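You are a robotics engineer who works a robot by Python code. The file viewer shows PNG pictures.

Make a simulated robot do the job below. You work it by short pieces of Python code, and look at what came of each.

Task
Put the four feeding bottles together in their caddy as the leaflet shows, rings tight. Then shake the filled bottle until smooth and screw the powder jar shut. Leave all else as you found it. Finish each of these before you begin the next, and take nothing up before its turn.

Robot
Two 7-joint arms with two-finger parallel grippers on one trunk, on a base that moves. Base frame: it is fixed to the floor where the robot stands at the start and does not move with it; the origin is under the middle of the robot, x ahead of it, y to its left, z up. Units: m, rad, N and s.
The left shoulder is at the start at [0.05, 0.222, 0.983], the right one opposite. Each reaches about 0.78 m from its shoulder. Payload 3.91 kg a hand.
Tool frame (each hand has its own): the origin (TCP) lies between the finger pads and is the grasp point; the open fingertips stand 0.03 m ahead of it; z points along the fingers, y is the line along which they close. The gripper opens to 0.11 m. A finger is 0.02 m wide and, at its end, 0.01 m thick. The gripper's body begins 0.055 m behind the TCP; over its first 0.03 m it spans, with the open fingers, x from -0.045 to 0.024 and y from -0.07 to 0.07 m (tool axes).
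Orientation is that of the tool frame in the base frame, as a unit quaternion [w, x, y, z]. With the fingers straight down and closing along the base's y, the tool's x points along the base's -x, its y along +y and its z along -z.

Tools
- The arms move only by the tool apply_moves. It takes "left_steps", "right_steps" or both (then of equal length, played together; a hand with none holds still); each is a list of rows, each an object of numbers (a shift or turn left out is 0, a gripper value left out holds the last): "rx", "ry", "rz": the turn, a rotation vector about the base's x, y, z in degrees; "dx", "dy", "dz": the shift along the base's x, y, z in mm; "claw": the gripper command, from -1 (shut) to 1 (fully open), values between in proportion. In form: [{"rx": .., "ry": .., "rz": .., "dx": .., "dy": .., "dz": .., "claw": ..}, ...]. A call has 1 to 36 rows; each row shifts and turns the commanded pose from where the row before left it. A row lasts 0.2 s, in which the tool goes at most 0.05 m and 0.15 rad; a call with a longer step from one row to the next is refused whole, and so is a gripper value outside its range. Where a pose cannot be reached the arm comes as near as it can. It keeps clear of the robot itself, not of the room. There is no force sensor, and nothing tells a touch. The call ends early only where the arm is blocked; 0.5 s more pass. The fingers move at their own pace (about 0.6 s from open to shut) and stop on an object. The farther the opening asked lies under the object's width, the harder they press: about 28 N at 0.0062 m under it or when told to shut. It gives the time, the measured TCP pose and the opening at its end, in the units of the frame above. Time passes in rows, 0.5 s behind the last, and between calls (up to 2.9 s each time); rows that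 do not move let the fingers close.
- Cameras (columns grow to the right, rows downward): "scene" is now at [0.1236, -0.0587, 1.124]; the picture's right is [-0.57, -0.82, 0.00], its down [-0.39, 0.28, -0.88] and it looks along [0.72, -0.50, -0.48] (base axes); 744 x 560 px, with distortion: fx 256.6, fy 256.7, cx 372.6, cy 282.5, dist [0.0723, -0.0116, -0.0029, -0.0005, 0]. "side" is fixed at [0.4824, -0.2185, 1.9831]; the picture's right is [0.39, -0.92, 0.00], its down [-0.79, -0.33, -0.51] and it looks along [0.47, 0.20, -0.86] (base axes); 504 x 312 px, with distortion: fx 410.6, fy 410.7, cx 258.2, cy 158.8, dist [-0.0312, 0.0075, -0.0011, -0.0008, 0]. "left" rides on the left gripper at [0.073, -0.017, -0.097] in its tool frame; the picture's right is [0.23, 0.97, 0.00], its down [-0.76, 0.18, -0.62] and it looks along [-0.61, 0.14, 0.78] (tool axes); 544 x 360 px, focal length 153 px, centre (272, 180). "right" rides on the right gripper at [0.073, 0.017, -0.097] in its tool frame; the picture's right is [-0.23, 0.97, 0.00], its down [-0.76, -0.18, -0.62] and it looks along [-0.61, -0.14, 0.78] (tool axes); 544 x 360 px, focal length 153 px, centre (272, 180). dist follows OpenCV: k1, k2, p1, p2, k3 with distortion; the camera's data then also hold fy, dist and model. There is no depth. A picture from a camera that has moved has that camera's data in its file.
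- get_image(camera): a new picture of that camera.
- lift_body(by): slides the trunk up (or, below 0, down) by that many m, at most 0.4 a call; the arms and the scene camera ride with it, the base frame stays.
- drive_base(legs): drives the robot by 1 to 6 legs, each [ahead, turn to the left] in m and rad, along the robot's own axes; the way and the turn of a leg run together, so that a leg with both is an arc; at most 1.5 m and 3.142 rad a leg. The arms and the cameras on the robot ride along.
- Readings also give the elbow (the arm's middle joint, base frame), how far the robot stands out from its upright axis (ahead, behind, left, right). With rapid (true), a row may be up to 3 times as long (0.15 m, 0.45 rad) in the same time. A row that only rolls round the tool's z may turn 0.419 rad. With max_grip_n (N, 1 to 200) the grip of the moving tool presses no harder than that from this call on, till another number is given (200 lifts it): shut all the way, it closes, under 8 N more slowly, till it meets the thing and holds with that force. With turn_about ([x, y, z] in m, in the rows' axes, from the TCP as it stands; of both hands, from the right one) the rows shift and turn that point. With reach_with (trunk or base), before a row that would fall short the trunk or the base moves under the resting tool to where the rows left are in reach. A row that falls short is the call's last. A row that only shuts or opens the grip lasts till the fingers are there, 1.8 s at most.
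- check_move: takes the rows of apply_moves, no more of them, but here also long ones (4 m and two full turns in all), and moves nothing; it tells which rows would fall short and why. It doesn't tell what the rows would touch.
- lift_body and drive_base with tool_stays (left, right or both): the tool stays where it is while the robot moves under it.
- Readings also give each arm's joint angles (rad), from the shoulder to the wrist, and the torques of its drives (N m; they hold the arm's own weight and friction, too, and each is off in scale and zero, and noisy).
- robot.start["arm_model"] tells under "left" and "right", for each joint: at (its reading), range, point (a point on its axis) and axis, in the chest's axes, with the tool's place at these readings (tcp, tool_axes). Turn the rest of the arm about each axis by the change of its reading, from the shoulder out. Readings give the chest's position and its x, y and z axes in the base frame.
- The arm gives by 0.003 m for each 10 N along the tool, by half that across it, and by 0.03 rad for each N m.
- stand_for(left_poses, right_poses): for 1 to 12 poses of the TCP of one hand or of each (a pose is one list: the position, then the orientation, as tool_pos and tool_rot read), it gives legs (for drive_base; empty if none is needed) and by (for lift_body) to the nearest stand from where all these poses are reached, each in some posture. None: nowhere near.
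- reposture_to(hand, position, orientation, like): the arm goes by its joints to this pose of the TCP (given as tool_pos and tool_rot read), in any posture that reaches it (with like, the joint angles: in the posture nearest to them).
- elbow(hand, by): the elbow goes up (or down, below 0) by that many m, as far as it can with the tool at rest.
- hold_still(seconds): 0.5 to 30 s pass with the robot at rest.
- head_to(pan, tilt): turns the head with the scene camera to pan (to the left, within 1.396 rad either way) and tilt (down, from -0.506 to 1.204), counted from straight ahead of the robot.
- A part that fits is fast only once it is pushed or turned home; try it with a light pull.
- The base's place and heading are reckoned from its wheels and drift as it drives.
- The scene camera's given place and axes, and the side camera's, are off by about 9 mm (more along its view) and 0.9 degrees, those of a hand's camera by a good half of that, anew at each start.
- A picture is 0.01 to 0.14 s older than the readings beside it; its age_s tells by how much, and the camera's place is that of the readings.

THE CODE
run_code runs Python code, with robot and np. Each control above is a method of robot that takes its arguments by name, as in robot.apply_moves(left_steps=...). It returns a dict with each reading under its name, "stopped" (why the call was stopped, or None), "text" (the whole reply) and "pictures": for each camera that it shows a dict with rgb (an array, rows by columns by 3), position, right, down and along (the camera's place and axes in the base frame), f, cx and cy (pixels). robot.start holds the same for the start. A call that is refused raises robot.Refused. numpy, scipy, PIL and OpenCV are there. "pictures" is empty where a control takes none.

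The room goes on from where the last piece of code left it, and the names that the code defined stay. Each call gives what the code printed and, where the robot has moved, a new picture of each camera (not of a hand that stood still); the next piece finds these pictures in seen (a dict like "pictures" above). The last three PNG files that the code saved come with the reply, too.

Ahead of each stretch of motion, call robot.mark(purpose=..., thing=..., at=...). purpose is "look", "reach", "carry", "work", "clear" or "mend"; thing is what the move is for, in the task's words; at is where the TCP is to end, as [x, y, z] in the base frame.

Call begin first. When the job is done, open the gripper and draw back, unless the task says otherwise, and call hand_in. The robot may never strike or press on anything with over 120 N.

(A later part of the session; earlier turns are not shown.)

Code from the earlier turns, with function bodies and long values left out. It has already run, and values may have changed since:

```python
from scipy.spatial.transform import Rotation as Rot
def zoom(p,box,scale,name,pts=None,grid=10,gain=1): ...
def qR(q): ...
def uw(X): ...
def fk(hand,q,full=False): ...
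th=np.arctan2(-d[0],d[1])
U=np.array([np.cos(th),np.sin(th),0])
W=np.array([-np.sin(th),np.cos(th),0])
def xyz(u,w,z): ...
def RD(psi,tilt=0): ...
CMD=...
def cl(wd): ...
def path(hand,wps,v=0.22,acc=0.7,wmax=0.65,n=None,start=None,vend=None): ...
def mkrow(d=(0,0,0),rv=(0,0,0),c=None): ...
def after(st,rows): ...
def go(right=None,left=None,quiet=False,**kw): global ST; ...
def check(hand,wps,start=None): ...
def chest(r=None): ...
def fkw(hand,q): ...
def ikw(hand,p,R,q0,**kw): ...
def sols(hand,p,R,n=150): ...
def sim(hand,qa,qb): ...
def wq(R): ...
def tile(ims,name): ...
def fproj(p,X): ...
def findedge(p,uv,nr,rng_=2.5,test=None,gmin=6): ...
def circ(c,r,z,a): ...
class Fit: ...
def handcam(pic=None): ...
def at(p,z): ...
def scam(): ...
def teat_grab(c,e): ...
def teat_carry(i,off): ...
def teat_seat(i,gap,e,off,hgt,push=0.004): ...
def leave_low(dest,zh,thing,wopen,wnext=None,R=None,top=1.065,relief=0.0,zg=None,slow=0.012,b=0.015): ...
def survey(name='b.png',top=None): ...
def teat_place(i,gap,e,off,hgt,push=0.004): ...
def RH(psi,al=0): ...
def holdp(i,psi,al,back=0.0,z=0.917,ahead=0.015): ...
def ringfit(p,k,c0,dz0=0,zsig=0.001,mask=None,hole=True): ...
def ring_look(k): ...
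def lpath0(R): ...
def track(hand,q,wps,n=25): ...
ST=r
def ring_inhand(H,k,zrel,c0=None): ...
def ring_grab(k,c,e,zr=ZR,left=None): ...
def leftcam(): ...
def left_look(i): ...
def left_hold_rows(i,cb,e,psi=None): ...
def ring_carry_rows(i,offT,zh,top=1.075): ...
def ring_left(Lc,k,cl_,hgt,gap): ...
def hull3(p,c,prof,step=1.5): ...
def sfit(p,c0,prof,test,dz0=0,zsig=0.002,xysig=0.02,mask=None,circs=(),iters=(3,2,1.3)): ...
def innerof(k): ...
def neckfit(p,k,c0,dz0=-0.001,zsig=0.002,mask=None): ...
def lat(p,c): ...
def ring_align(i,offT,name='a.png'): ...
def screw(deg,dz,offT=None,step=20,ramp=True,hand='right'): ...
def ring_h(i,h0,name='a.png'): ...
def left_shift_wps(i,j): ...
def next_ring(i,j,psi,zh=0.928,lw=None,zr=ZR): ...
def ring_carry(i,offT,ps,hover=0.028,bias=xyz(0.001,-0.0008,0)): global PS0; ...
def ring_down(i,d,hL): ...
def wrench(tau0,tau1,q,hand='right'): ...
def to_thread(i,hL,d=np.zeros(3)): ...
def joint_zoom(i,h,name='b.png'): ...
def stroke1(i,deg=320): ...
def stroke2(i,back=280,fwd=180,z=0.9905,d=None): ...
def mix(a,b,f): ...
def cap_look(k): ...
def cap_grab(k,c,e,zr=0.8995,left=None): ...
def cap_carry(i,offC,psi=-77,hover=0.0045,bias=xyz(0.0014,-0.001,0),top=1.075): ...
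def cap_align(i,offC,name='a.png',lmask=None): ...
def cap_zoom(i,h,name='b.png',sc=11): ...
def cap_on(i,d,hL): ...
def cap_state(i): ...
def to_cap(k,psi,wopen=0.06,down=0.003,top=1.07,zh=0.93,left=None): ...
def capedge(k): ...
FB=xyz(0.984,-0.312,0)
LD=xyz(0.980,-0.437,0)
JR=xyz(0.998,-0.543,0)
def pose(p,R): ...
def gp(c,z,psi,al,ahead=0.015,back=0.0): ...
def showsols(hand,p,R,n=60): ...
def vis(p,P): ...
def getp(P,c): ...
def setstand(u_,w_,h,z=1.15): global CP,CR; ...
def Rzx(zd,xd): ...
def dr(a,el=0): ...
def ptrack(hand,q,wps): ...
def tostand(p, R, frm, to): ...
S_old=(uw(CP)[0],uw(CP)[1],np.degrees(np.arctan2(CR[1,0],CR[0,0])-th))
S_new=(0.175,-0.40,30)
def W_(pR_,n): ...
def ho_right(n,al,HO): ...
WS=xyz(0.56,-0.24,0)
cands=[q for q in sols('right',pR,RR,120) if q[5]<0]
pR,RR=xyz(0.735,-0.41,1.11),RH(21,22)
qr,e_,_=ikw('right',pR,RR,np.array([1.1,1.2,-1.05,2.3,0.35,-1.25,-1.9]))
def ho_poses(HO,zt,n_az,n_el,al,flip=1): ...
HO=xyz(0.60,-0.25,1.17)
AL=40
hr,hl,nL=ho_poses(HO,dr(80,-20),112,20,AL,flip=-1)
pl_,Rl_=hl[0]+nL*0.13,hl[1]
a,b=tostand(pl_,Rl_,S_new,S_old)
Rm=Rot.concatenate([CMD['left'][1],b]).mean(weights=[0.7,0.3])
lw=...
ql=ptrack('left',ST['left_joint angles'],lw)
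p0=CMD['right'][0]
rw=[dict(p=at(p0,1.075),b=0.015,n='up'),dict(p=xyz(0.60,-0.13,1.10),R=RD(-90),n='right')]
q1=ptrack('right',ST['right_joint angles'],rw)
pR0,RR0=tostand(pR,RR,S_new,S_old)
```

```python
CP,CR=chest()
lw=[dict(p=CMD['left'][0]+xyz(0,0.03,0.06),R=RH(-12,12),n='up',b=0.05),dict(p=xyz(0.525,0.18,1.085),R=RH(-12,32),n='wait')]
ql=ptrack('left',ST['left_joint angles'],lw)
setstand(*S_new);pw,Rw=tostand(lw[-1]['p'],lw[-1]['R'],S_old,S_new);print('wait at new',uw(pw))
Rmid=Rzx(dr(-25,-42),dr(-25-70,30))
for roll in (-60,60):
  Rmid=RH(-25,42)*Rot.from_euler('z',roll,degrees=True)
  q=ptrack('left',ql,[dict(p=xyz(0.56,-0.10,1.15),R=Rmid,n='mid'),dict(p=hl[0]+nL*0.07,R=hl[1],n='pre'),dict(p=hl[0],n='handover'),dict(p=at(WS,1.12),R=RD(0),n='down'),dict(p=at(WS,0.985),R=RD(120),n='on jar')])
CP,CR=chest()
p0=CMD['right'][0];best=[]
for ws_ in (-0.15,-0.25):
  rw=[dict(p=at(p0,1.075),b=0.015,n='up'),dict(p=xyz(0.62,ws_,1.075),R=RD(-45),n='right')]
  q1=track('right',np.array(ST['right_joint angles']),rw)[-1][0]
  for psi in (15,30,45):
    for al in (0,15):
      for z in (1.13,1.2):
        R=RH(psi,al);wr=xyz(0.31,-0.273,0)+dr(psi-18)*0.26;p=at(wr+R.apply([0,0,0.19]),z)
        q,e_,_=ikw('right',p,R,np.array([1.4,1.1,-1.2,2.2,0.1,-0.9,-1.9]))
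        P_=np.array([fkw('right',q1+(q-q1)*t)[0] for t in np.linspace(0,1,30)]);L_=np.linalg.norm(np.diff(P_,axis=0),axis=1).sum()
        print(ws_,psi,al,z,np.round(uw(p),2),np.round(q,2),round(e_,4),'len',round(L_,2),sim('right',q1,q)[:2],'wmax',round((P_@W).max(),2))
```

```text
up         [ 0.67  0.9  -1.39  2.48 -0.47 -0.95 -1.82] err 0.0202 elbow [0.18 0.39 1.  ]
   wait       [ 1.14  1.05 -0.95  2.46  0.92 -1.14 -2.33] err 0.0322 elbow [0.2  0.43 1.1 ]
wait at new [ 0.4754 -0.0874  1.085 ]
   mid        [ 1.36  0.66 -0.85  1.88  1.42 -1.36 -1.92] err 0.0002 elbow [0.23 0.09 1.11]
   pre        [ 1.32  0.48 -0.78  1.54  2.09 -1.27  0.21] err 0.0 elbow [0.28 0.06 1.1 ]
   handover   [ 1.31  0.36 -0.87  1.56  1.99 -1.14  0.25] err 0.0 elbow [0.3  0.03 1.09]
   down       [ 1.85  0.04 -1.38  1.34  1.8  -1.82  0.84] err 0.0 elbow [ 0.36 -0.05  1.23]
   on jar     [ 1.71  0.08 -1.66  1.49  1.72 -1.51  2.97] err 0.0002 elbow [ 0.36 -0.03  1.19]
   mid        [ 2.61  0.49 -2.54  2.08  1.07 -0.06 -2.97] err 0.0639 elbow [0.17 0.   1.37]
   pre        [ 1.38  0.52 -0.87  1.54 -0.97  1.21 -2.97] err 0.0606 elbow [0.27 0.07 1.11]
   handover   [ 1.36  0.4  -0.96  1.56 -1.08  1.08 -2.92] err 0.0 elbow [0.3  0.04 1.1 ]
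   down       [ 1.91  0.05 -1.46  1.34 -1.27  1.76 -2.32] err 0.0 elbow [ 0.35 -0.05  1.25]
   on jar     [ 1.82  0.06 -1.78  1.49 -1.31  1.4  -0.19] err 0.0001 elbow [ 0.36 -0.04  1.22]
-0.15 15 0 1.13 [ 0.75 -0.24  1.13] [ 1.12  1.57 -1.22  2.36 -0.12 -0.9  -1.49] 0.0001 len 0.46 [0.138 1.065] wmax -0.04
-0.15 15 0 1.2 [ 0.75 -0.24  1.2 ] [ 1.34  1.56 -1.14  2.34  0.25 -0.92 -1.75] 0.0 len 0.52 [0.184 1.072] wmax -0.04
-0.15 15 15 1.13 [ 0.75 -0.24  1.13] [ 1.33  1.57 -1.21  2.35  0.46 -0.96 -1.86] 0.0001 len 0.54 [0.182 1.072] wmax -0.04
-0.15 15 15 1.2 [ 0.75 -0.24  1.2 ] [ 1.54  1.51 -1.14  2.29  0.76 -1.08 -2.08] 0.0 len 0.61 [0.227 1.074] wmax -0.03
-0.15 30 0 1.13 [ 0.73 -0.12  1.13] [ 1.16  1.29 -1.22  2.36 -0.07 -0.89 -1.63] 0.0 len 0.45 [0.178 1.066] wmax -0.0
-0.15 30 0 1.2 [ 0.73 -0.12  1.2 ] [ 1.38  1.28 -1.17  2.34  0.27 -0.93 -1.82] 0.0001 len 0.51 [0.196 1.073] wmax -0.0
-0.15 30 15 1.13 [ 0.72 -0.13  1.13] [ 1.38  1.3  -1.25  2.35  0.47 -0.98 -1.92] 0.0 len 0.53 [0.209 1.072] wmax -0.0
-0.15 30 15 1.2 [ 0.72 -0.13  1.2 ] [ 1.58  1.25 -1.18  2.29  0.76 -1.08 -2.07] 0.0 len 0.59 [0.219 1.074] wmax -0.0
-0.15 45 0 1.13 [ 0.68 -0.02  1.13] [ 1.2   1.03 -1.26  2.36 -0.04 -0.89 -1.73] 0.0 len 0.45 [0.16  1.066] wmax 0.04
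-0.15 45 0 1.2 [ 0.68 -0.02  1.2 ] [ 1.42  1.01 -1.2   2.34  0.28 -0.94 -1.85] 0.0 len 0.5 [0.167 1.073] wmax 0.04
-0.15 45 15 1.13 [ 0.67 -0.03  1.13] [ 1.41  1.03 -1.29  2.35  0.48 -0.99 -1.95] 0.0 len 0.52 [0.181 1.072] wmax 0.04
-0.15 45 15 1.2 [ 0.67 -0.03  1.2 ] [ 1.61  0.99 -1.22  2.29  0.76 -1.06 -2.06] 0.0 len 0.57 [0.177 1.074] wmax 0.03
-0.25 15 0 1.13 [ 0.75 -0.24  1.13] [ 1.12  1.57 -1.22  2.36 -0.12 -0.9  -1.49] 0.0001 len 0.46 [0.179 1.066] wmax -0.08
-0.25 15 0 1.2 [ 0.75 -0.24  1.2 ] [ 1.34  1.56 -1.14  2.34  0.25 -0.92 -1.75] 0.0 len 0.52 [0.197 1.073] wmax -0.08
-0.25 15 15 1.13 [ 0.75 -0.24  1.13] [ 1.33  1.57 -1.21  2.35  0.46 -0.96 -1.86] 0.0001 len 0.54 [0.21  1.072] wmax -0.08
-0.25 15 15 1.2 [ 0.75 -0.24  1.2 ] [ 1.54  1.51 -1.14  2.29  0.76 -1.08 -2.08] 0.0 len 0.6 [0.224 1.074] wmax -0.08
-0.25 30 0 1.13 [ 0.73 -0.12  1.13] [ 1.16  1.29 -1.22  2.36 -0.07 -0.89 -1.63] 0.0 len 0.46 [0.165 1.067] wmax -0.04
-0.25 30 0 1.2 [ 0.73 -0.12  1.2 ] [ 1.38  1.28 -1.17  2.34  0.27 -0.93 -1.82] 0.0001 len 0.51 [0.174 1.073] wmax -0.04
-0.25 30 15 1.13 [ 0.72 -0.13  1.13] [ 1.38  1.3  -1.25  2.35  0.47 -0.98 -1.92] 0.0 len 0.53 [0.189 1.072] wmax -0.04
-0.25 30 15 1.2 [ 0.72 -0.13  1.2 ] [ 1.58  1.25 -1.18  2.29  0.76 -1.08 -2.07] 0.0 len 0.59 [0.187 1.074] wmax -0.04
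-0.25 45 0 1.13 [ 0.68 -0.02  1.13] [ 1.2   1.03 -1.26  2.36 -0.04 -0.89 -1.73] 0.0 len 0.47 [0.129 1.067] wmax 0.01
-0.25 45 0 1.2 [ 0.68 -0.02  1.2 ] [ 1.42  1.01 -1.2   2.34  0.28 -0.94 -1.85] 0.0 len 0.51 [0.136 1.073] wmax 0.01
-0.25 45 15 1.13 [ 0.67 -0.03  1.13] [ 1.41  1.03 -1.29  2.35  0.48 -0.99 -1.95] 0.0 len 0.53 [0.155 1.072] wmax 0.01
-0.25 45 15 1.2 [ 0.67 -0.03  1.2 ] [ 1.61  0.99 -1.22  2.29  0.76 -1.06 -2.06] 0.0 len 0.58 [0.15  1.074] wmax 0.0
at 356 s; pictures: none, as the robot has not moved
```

```python
CP,CR=chest()
lw=[dict(p=xyz(0.485,0.19,0.97),R=RH(-12,12),n='up',b=0.05),dict(p=xyz(0.53,0.27,1.075),R=RH(-12,32),n='wait',c=cl(0.096))]
ql=ptrack('left',ST['left_joint angles'],lw)
txt=check('left',lw);print(txt)
rows=[mkrow((0,0,-0.003)),mkrow(c=cl(0.06)),mkrow()];st=after(CMD['right'],rows)
rw=[dict(p=at(st[0],1.078),b=0.015),dict(p=xyz(0.62,-0.15,1.078),R=RD(-45),c=cl(0.085))]
rr=rows+path('right',rw,start=st);lr=path('left',lw,v=0.15);print(len(rr),len(lr))
if 'every row' in txt:
    robot.mark(purpose='clear',thing='feeding bottles in their caddy',at=rw[-1]['p'].tolist())
    r=go(rr,[mkrow()]*max(6,len(rr)-len(lr))+lr)
```

```text
up         [ 1.    1.3  -1.68  2.47 -0.64 -0.67 -1.4 ] err 0.0001 elbow [0.12 0.43 1.1 ]
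   wait       [ 1.75  1.36 -1.67  2.29  1.18 -0.67 -2.58] err 0.0011 elbow [0.12 0.44 1.16]
every row is in reach
13 10
right t 360.0 uwz [ 0.6195 -0.1485  1.0802] err mm [-0.5  1.5  2.2] deg [0.16 0.05 0.55] width 0.0846 q [1.782, 0.96, -1.417, 1.983, -1.319, 1.817, -0.925] tau [10.85, -0.95, 5.54, -1.27, 0.05, -0.01, -0.01] chest z 1.1528
left t 360.0 uwz [0.5294 0.2692 1.0737] err mm [-0.6 -0.8 -1.3] deg [0.12 0.24 0.08] width 0.0955 q [1.731, 1.354, -1.653, 2.285, 1.169, -0.681, -2.571] tau [6.26, -0.97, 6.84, 0.48, -0.47, 0.69, 0.14] chest z 1.1528
at 360 s; pictures: scene, right, left, side
```

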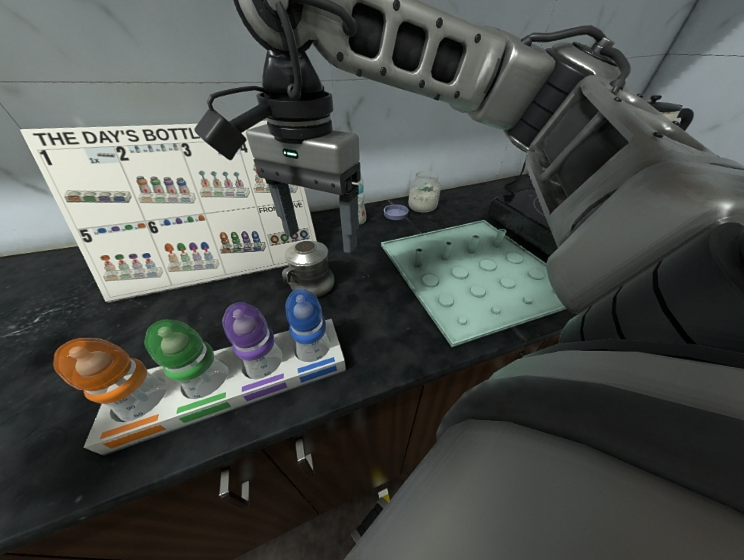

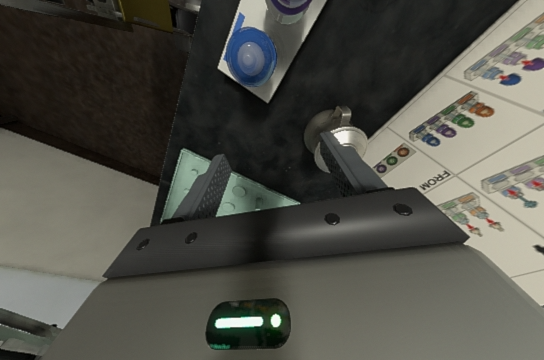

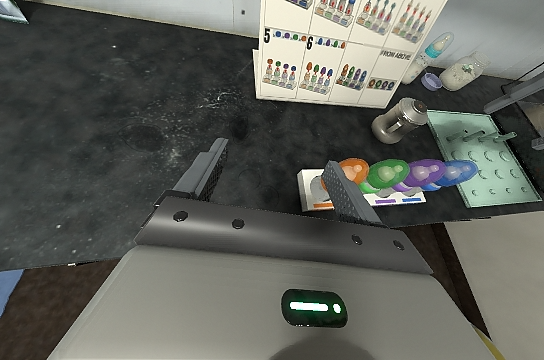

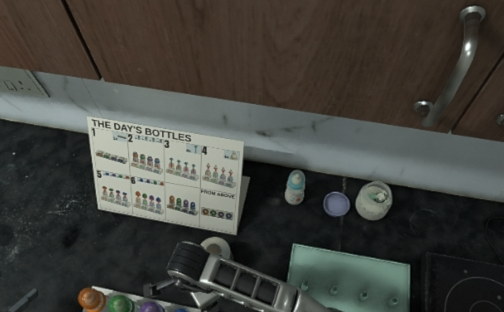

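```python
def simlegs(st,legs):
    u_,w_,h=st;h=np.radians(h);out=[]
    for L_,a in legs:
        for _ in range(50):
            h+=a/100;u_+=L_/50*np.cos(h);w_+=L_/50*np.sin(h);h+=a/100;out.append((u_,w_,np.degrees(h)))
    return np.array(out)
legs=[[-0.12,np.radians(58)],[-0.235,np.radians(47)],[0,np.radians(-96.5)]]
tr=simlegs(S_old,legs);print(tr[[49,99,149]],'min to card',np.hypot(tr[10:,0]-0.43,tr[10:,1]+0.22).min())
sw=[]
for s in tr[::5]:
    for P_ in (np.array(ST['left_elbow']),CMD['left'][0],CMD['right'][0],np.array(ST['right_elbow'])):
        sw.append(tostand(P_,Rot.identity(),S_old,s)[0])
sw=np.array(sw);print('swept u',(sw@U).min(),(sw@U).max(),'w',(sw@W).min(),(sw@W).max())
H=handcam();Lc=leftcam()
fl=sw*[1,1,0]
tile([zoom(H,(0,0,300,360),2,'a.png',pts=vis(H,fl),grid=50,gain=2.2),zoom(Lc,(0,0,544,360),2,'a.png',pts=vis(Lc,fl),grid=50,gain=2)],'a.png')
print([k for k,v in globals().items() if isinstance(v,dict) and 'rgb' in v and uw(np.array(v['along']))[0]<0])
for k,v in list(globals().items()):
    if k in ('afr',): zoom(v,(0,0,544,360),2,'b.png',pts=vis(v,fl),grid=50,gain=2)
```

```text
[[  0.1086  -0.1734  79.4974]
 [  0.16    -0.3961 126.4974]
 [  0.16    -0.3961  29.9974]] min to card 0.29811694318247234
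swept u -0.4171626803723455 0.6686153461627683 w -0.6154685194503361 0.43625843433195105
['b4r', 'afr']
at 360 s; pictures: a.png, b.png
```

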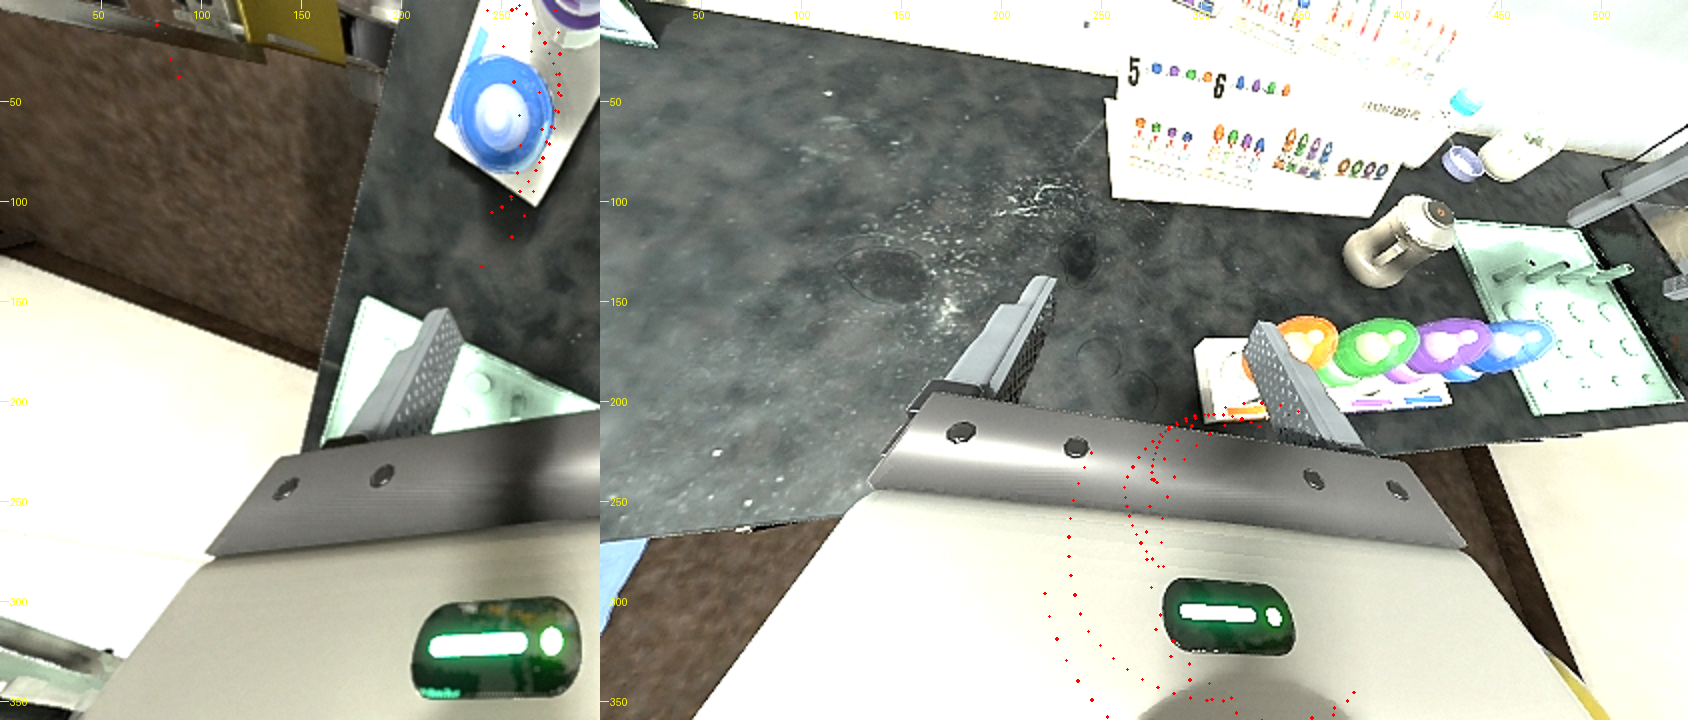

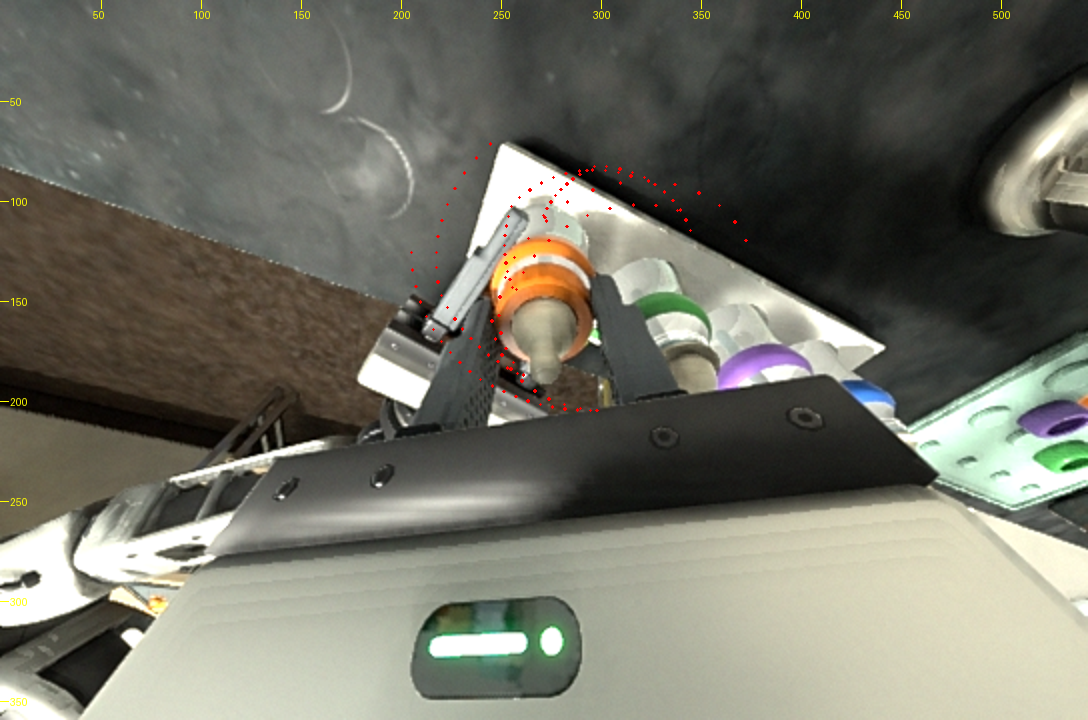

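```python
def sync(r):
    global ST,CP,CR
    ST=r;CP,CR=chest(r)
    for h in ('left','right'):
        CMD[h][0]=np.array(r[h+'_tool_pos']);CMD[h][1]=qR(r[h+'_tool_rot'])
    print('stopped',r['stopped'],'t',r['t'],'chest',uw(CP),'heading',np.degrees(np.arctan2(CR[1,0],CR[0,0])-th),'right',uw(CMD['right'][0]),r['right_joint angles'],'elbow',uw(np.array(r['right_elbow'])),'left',uw(CMD['left'][0]))
robot.mark(purpose='reach',thing='filled bottle',at=at(FB,0.91).tolist())
r=robot.drive_base(legs=[[float(a),float(b)] for a,b in legs]);sync(r);print(r['text'][-300:])
```

```text
stopped None t 369.2 chest [ 0.1538 -0.3971  1.1516] heading 28.756968207337977 right [ 0.5969 -0.4059  1.0799] [1.78, 0.962, -1.415, 1.983, -1.321, 1.817, -0.918] elbow [ 0.5747 -0.6831  1.1927] left [ 0.4564 -0.0026  1.0726]
.1927]
trunk travel left (down, up): [-0.394, 0.088]
robot x, y, heading: [0.2335, -0.3553, 0.701]
stands out: [0.512, 0.293, 0.571, 0.519]
chest position: [0.2303, -0.3582, 1.1516]
chest axes: [[0.7624, 0.6471, 0.0], [-0.6471, 0.7624, -0.0001], [-0.0001, 0.0001, 1.0]]
head pan, tilt: [-0.721, 0.75]
at 369 s; pictures: scene, right, left, side
```

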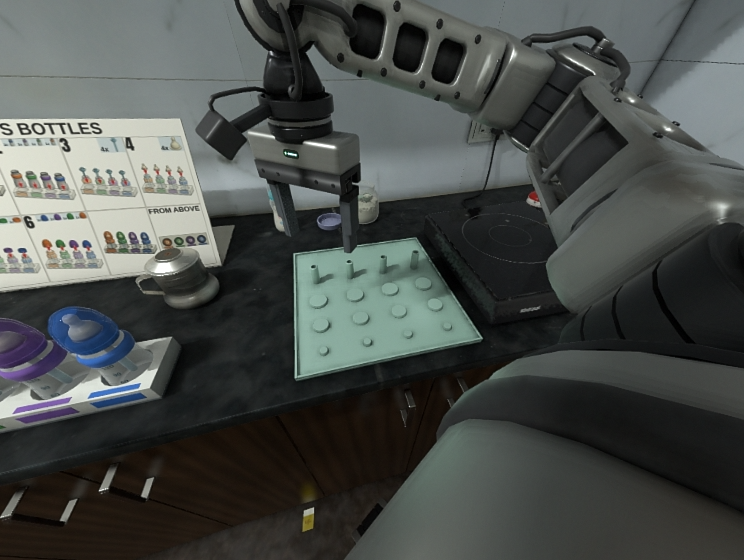

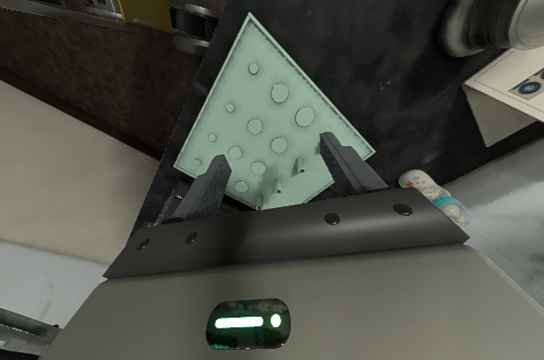

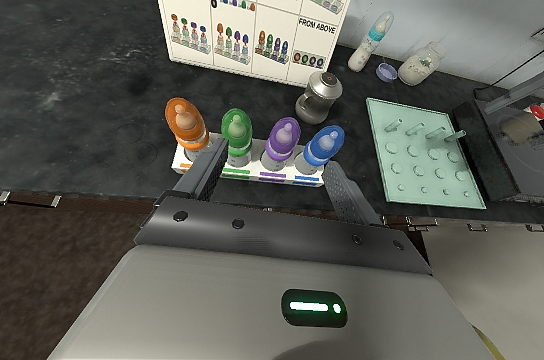

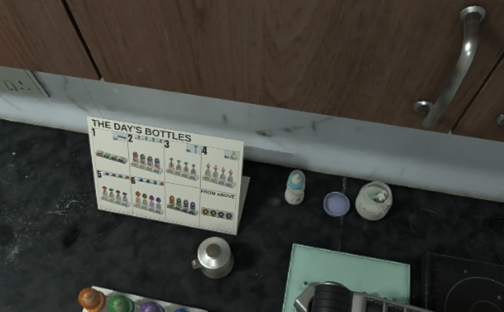

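```python
H=handcam();Lc=leftcam();Sc=scam()
hold=[xyz(0.7217,w_,0.908) for w_ in (-0.378,-0.455,-0.530,-0.606)]
pegs=[xyz(0.6596,w_,0.870) for w_ in (-0.378,-0.4549,-0.5312,-0.608)]+[xyz(0.5964,w_,0.870) for w_ in (-0.378,-0.4549,-0.5315,-0.6078)]
mat=[xyz(a,b,0.866) for a in (0.50,0.836) for b in (-0.33,-0.656)]
far=[at(FB,0.86),at(FB,1.0),at(LD,0.874),at(JR,0.958),at(JR,0.86)]
PM=np.array(hold+pegs+mat+far)
zoom(H,(160,0,480,240),4,'a.png',pts=vis(H,PM),grid=20)
zoom(Lc,(330,0,544,230),5,'b.png',pts=vis(Lc,PM),grid=20)
zoom(Sc,(250,160,500,390),5,'c.png',pts=vis(Sc,PM),grid=20)
```

```text
at 369 s; pictures: a.png, b.png, c.png
```

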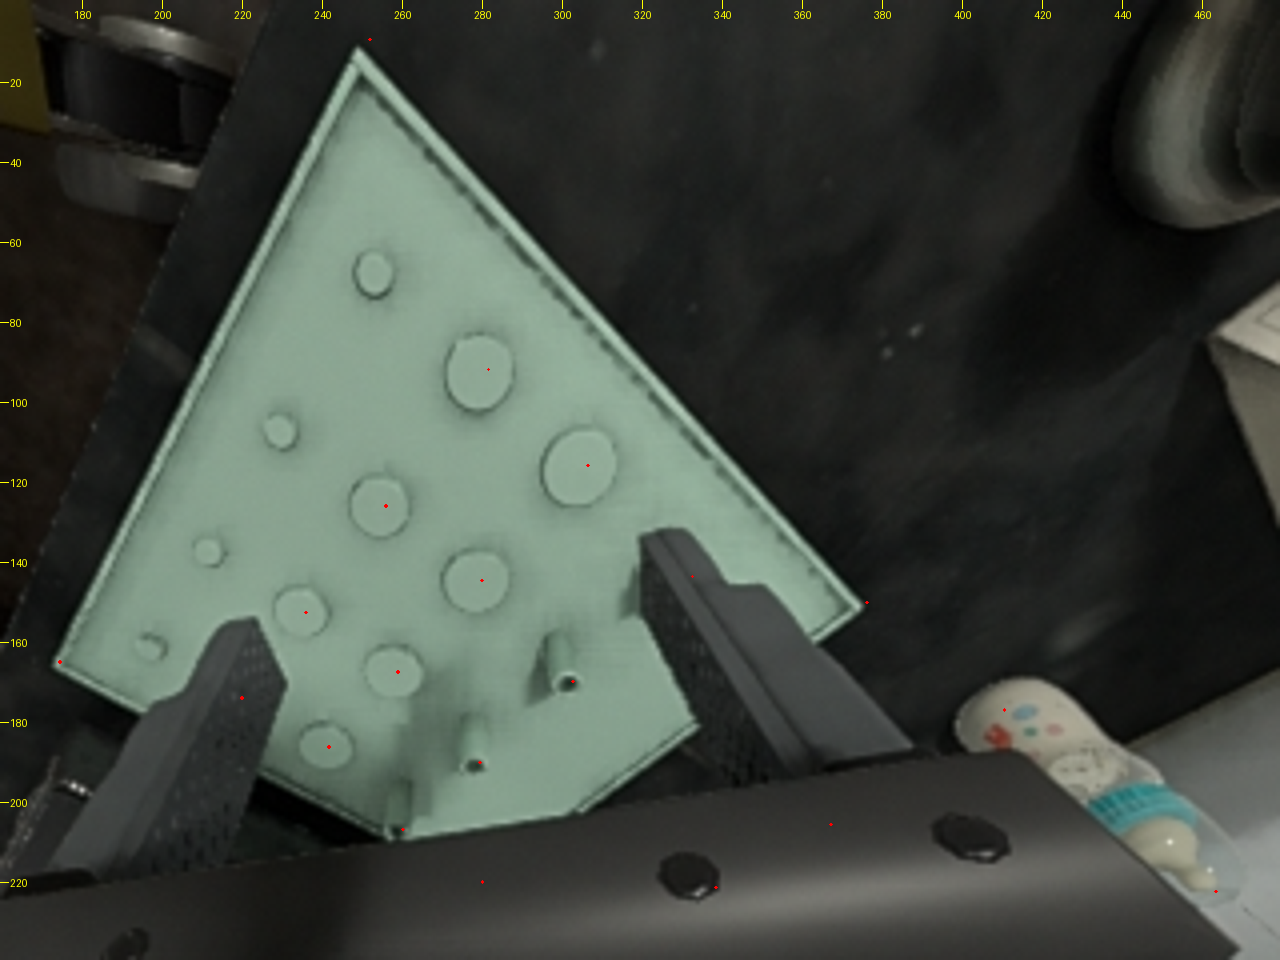

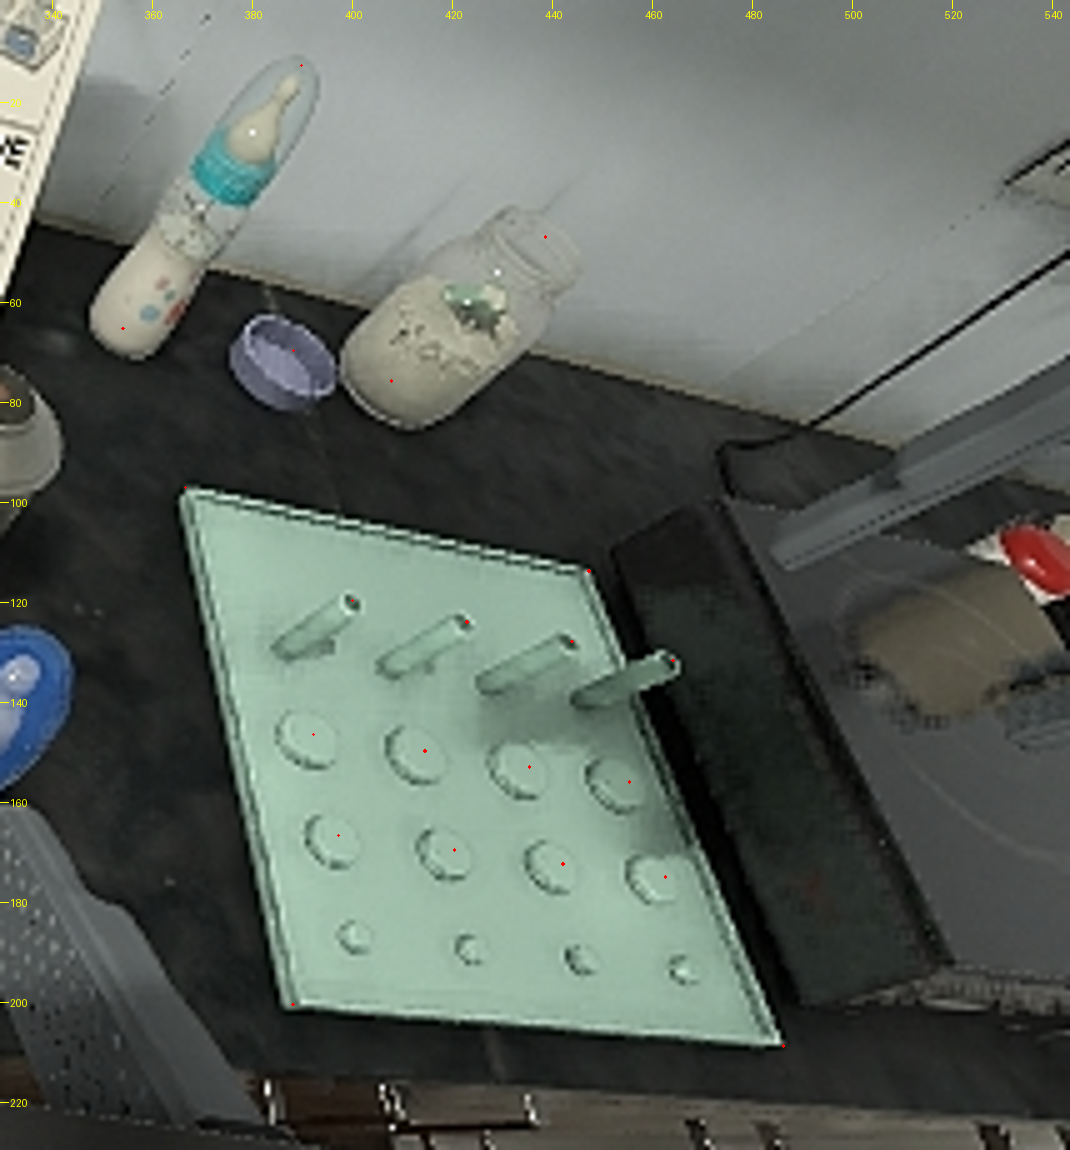

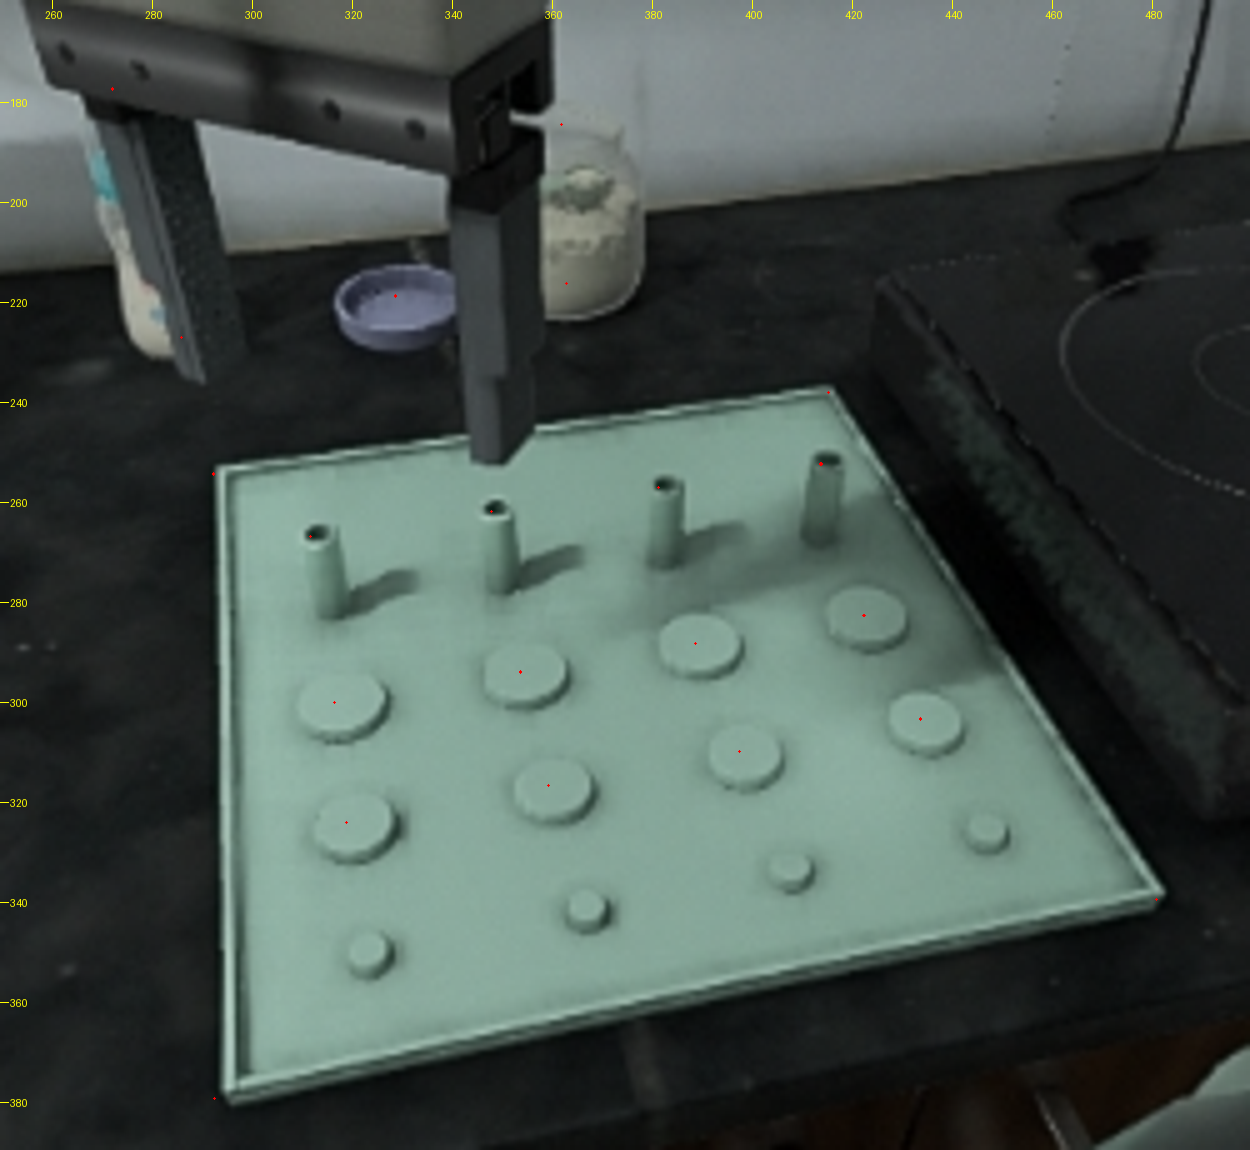

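```python
q0=np.array(ST['right_joint angles'])
for p_,R_2 in ((xyz(0.76,-0.40,1.07),RH(20,8)),(xyz(0.80,-0.385,1.05),RH(20,10)),(xyz(0.80,-0.385,1.05),RH(20,15))):
  for seed in ([1.2,1.2,-1.2,2.2,0.1,-0.9,-1.7],[1.5,1.2,-1.5,2.2,0.1,-0.9,-1.6]):
    q,e_,_=ikw('right',p_,R_2,np.array(seed));P_=np.array([fkw('right',q0+(q-q0)*t)[0] for t in np.linspace(0,1,30)])
    print(np.round(q,2),round(e_,4),np.round(uw(fkw('right',q)[2][3]),2),'len',round(np.linalg.norm(np.diff(P_,axis=0),axis=1).sum(),2),sim('right',q0,q),'wmax',round((P_@W).max(),2))
```

```text
[ 1.1   1.2  -1.25  2.2  -0.05 -1.13 -1.64] 0.0002 [ 0.54 -0.75  1.1 ] len 0.53 [ 0.186  1.07  99.803  1.269  0.76 ] wmax -0.24
[ 1.38  1.21 -1.56  2.2  -0.05 -1.14 -1.52] 0.0002 [ 0.54 -0.75  1.13] len 0.52 [ 0.181  1.069 96.107  1.269  0.76 ] wmax -0.24
[ 1.11  1.11 -1.26  2.01 -0.03 -1.03 -1.66] 0.0 [ 0.55 -0.73  1.09] len 0.55 [ 0.192  1.05  98.117  1.269  0.8  ] wmax -0.23
[ 1.37  1.12 -1.57  2.01 -0.03 -1.04 -1.53] 0.0 [ 0.56 -0.73  1.12] len 0.53 [ 0.185  1.05  93.825  1.269  0.8  ] wmax -0.23
[ 1.17  1.11 -1.27  2.01  0.13 -1.05 -1.75] 0.0002 [ 0.55 -0.73  1.1 ] len 0.58 [ 0.199  1.05  98.281  1.269  0.8  ] wmax -0.23
[ 1.42  1.12 -1.58  2.01  0.13 -1.03 -1.61] 0.0 [ 0.56 -0.73  1.13] len 0.55 [ 0.192  1.05  93.727  1.269  0.8  ] wmax -0.23
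at 369 s; pictures: none, as the robot has not moved
```

```python
p_,R_2=xyz(0.80,-0.385,1.05),RH(20,10)
q,e_,_=ikw('right',p_,R_2,np.array([1.5,1.2,-1.5,2.2,0.1,-0.9,-1.6]))
robot.mark(purpose='reach',thing='filled bottle',at=at(FB,0.91).tolist())
try:
    r=robot.reposture_to(hand='right',position=[float(x) for x in p_],orientation=[float(x) for x in wq(R_2)],like=[float(x) for x in q]);sync(r)
    CMD['right'][0],CMD['right'][1]=p_,R_2;print(uw(np.array(r['right_tool_pos'])-p_))
except robot.Refused as ex: print('refused',ex)
```

```text
stopped None t 373.6 chest [ 0.155  -0.3968  1.1571] heading 28.740816773507408 right [ 0.8007 -0.3856  1.0494] [1.302, 1.122, -1.508, 2.007, -0.044, -1.038, -1.541] elbow [ 0.5539 -0.7282  1.1171] left [ 0.4565 -0.0027  1.0726]
[ 0.0007 -0.0006 -0.0006]
at 374 s; pictures: scene, right, side
```

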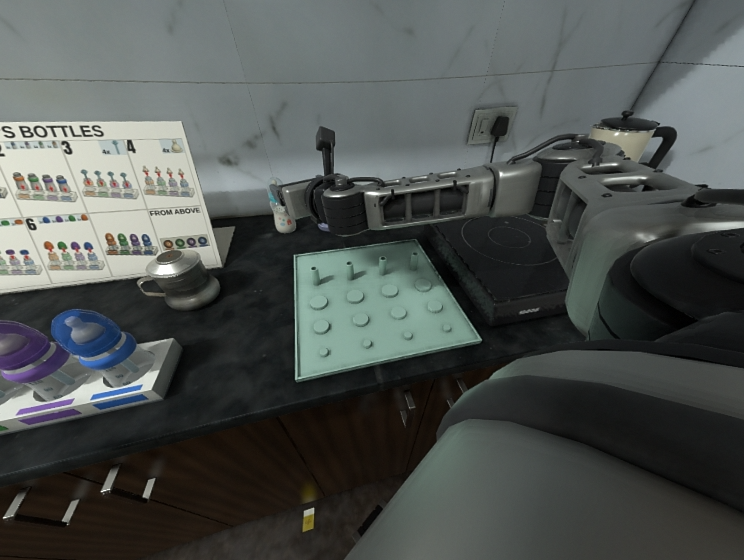

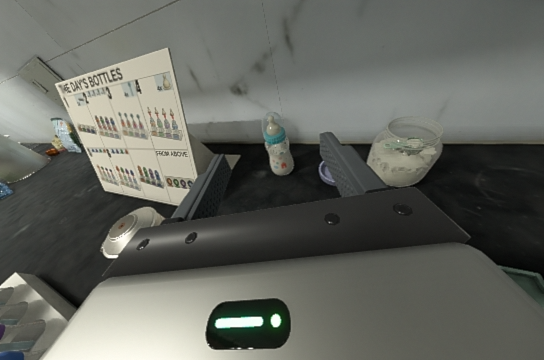

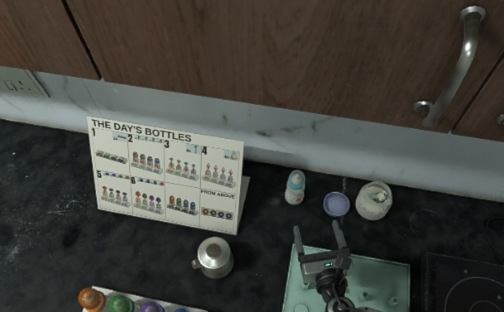

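```python
H=handcam();HA=H;Lc=leftcam();LA_=Lc
A3=np.linspace(0,2*np.pi,50)
def rings(c,prof): return np.vstack([circ(np.array(c)[:2],r_,z_,A3) for r_,z_ in prof])
FBP=[(0.024,0.866),(0.024,0.895),(0.021,0.9565),(0.021,0.975)]
tile([zoom(H,(250,100,310,185),10,'a.png',pts=fproj(H,rings(FB,FBP)),gain=1.3),zoom(H,(250,100,310,185),10,'a.png',gain=1.3),zoom(Lc,(340,0,400,85),10,'a.png',pts=fproj(Lc,rings(FB,FBP)),gain=1.2)],'a.png')
JP=[(0.047,0.866),(0.048,0.925),(0.036,0.958)]
tile([zoom(H,(355,105,460,195),8,'b.png',pts=fproj(H,rings(JR,JP)),gain=1.3),zoom(H,(355,105,460,195),8,'b.png',gain=1.5)],'b.png')
```

```text
at 374 s; pictures: a.png, b.png
```

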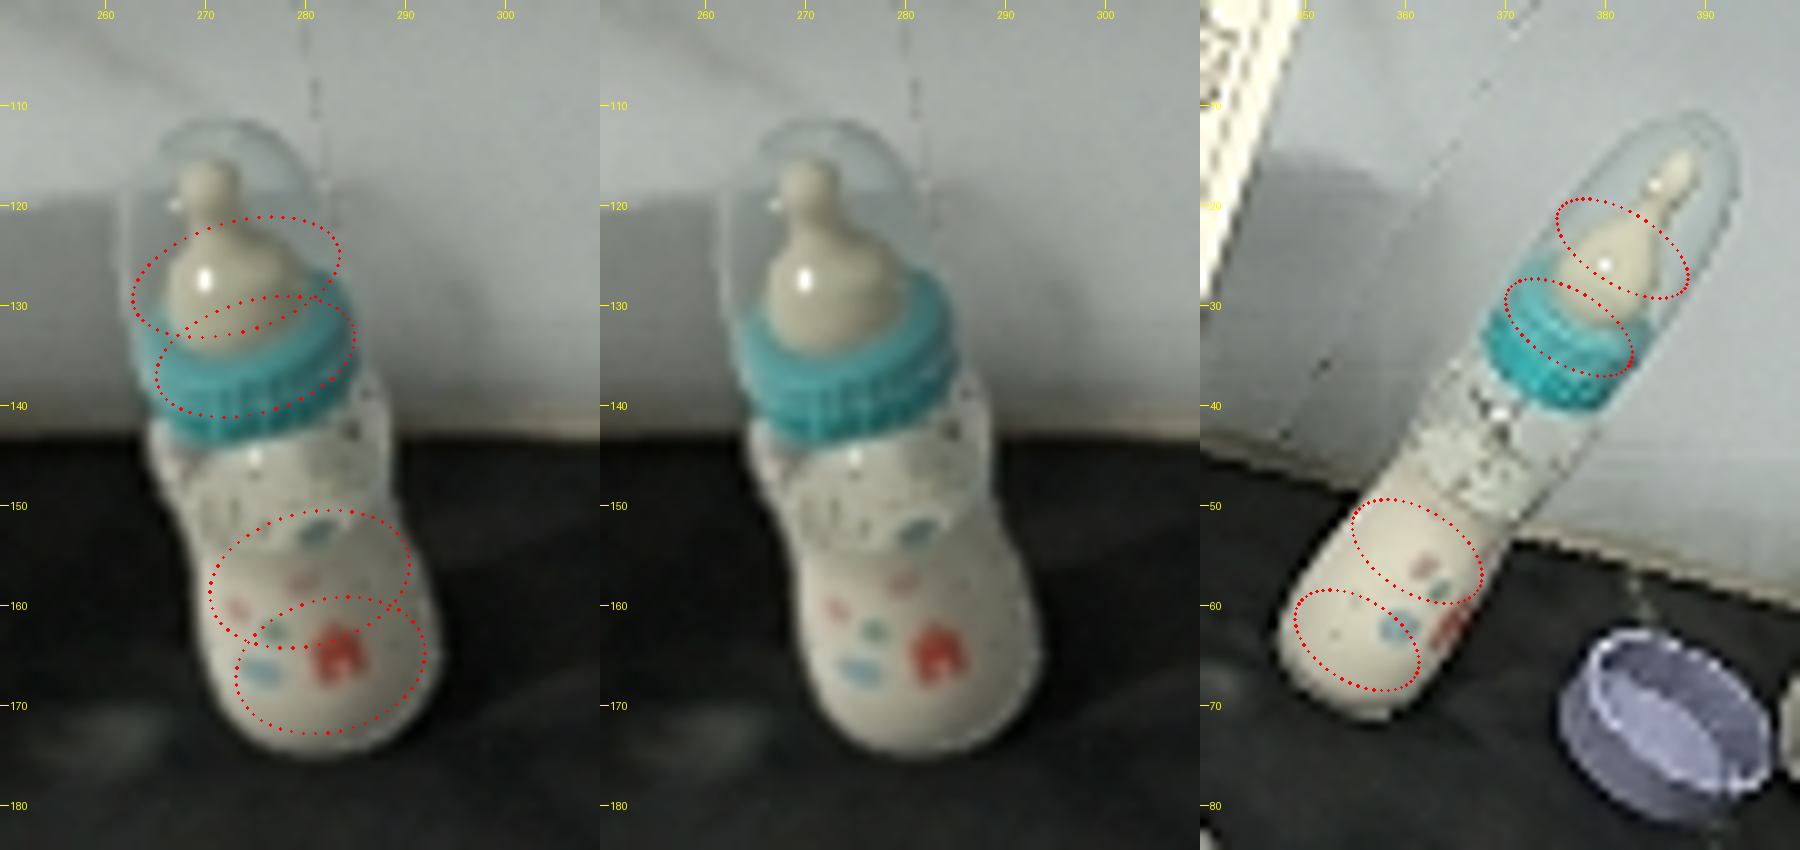

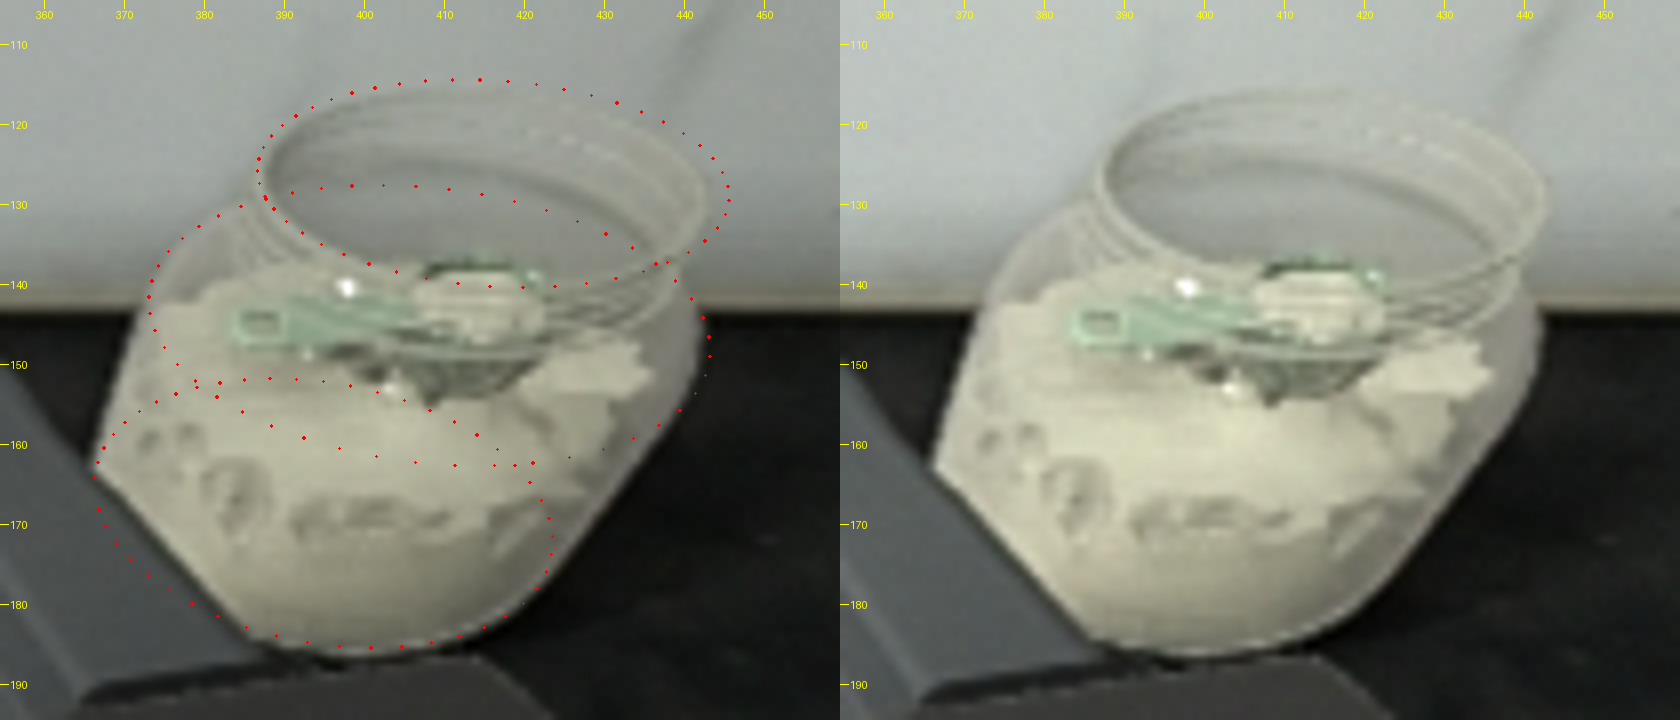

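```python
Sc=scam();q=np.array(ST['right_joint angles']);_,_,pts_=fkw('right',q)
_,_,_,axs=fk('right',q,True);axs=axs@CR.T
mk=[pts_[5]+axs[5]*t for t in np.arange(-0.06,0.061,0.02)]+[pts_[3]+axs[3]*t for t in np.arange(-0.06,0.061,0.02)]+[pts_[4]*(1-t)+pts_[5]*t for t in (0,0.25,0.5,0.75)]
zoom(Sc,(260,110,640,300),4,'b.png',pts=fproj(Sc,np.array(mk)),grid=20,gain=1.4)
def silfit(views,c0,zs,r0,sig=0.004):
    G=Fit();G.add('o',np.array(c0)[:2],[0.01]*2);G.add('r',r0,[sig]*len(r0));out=[]
    for rg in (3,2,1.3):
        M=[]
        for p,mask in views:
            O=[];Nn=[]
            c=at(G.v['o'],0);d=c-at(np.array(p['position']),0);d/=np.linalg.norm(d);s=np.array([-d[1],d[0],0])
            idx=[];dirs=[]
            for j,z_ in enumerate(zs):
                for sg in (1,-1): idx.append(j);dirs.append(sg*s)
            idx=np.array(idx);dirs=np.array(dirs);Z=np.array(zs)[idx]
            f=lambda d_,idx=idx,dirs=dirs,Z=Z,p=p:fproj(p,np.c_[d_['o'][0]+dirs[:,0]*d_['r'][idx],d_['o'][1]+dirs[:,1]*d_['r'][idx],Z])
            uv=f(G.v);ax=fproj(p,np.array([at(c,0.87),at(c,0.95)]));t=(ax[1]-ax[0]);t/=np.linalg.norm(t);n=np.array([-t[1],t[0]])
            cen=fproj(p,np.c_[np.tile(c[:2],(len(Z),1)),Z]);nr=np.sign(((uv-cen)@n))[:,None]*n
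            qq,ok=findedge(p,uv,nr,rg,None,gmin=10);ok&=mask(uv);M.append((f,qq,nr,ok))
        G.solve(lambda d_:[((f(d_)-qq)*nr).sum(1)[ok]/0.4 for f,qq,nr,ok in M],loss='cauchy')
    return G.v,[m[0](G.v) for m in M]
zs=np.arange(0.868,0.946,0.007);r0=np.interp(zs,[0.868,0.885,0.91,0.935,0.946],[0.028,0.029,0.025,0.027,0.025])
v,uvs=silfit([(H,lambda uv:uv[:,0]>0),(Lc,lambda uv:uv[:,0]>0)],FB+xyz(-0.003,0,0),zs,r0)
print(uw(at(v['o'],0)),np.c_[zs,v['r']])
tile([zoom(H,(250,100,310,185),10,'a.png',pts=uvs[0],gain=1.3),zoom(Lc,(340,0,400,85),10,'a.png',pts=uvs[1],gain=1.2)],'a.png')
```

```text
[ 0.9826 -0.3117  0.    ] [[0.868  0.0283]
 [0.875  0.0284]
 [0.882  0.0282]
 [0.889  0.0272]
 [0.896  0.0261]
 [0.903  0.0246]
 [0.91   0.0241]
 [0.917  0.0239]
 [0.924  0.0246]
 [0.931  0.0262]
 [0.938  0.026 ]
 [0.945  0.0249]]
at 374 s; pictures: b.png, a.png
```

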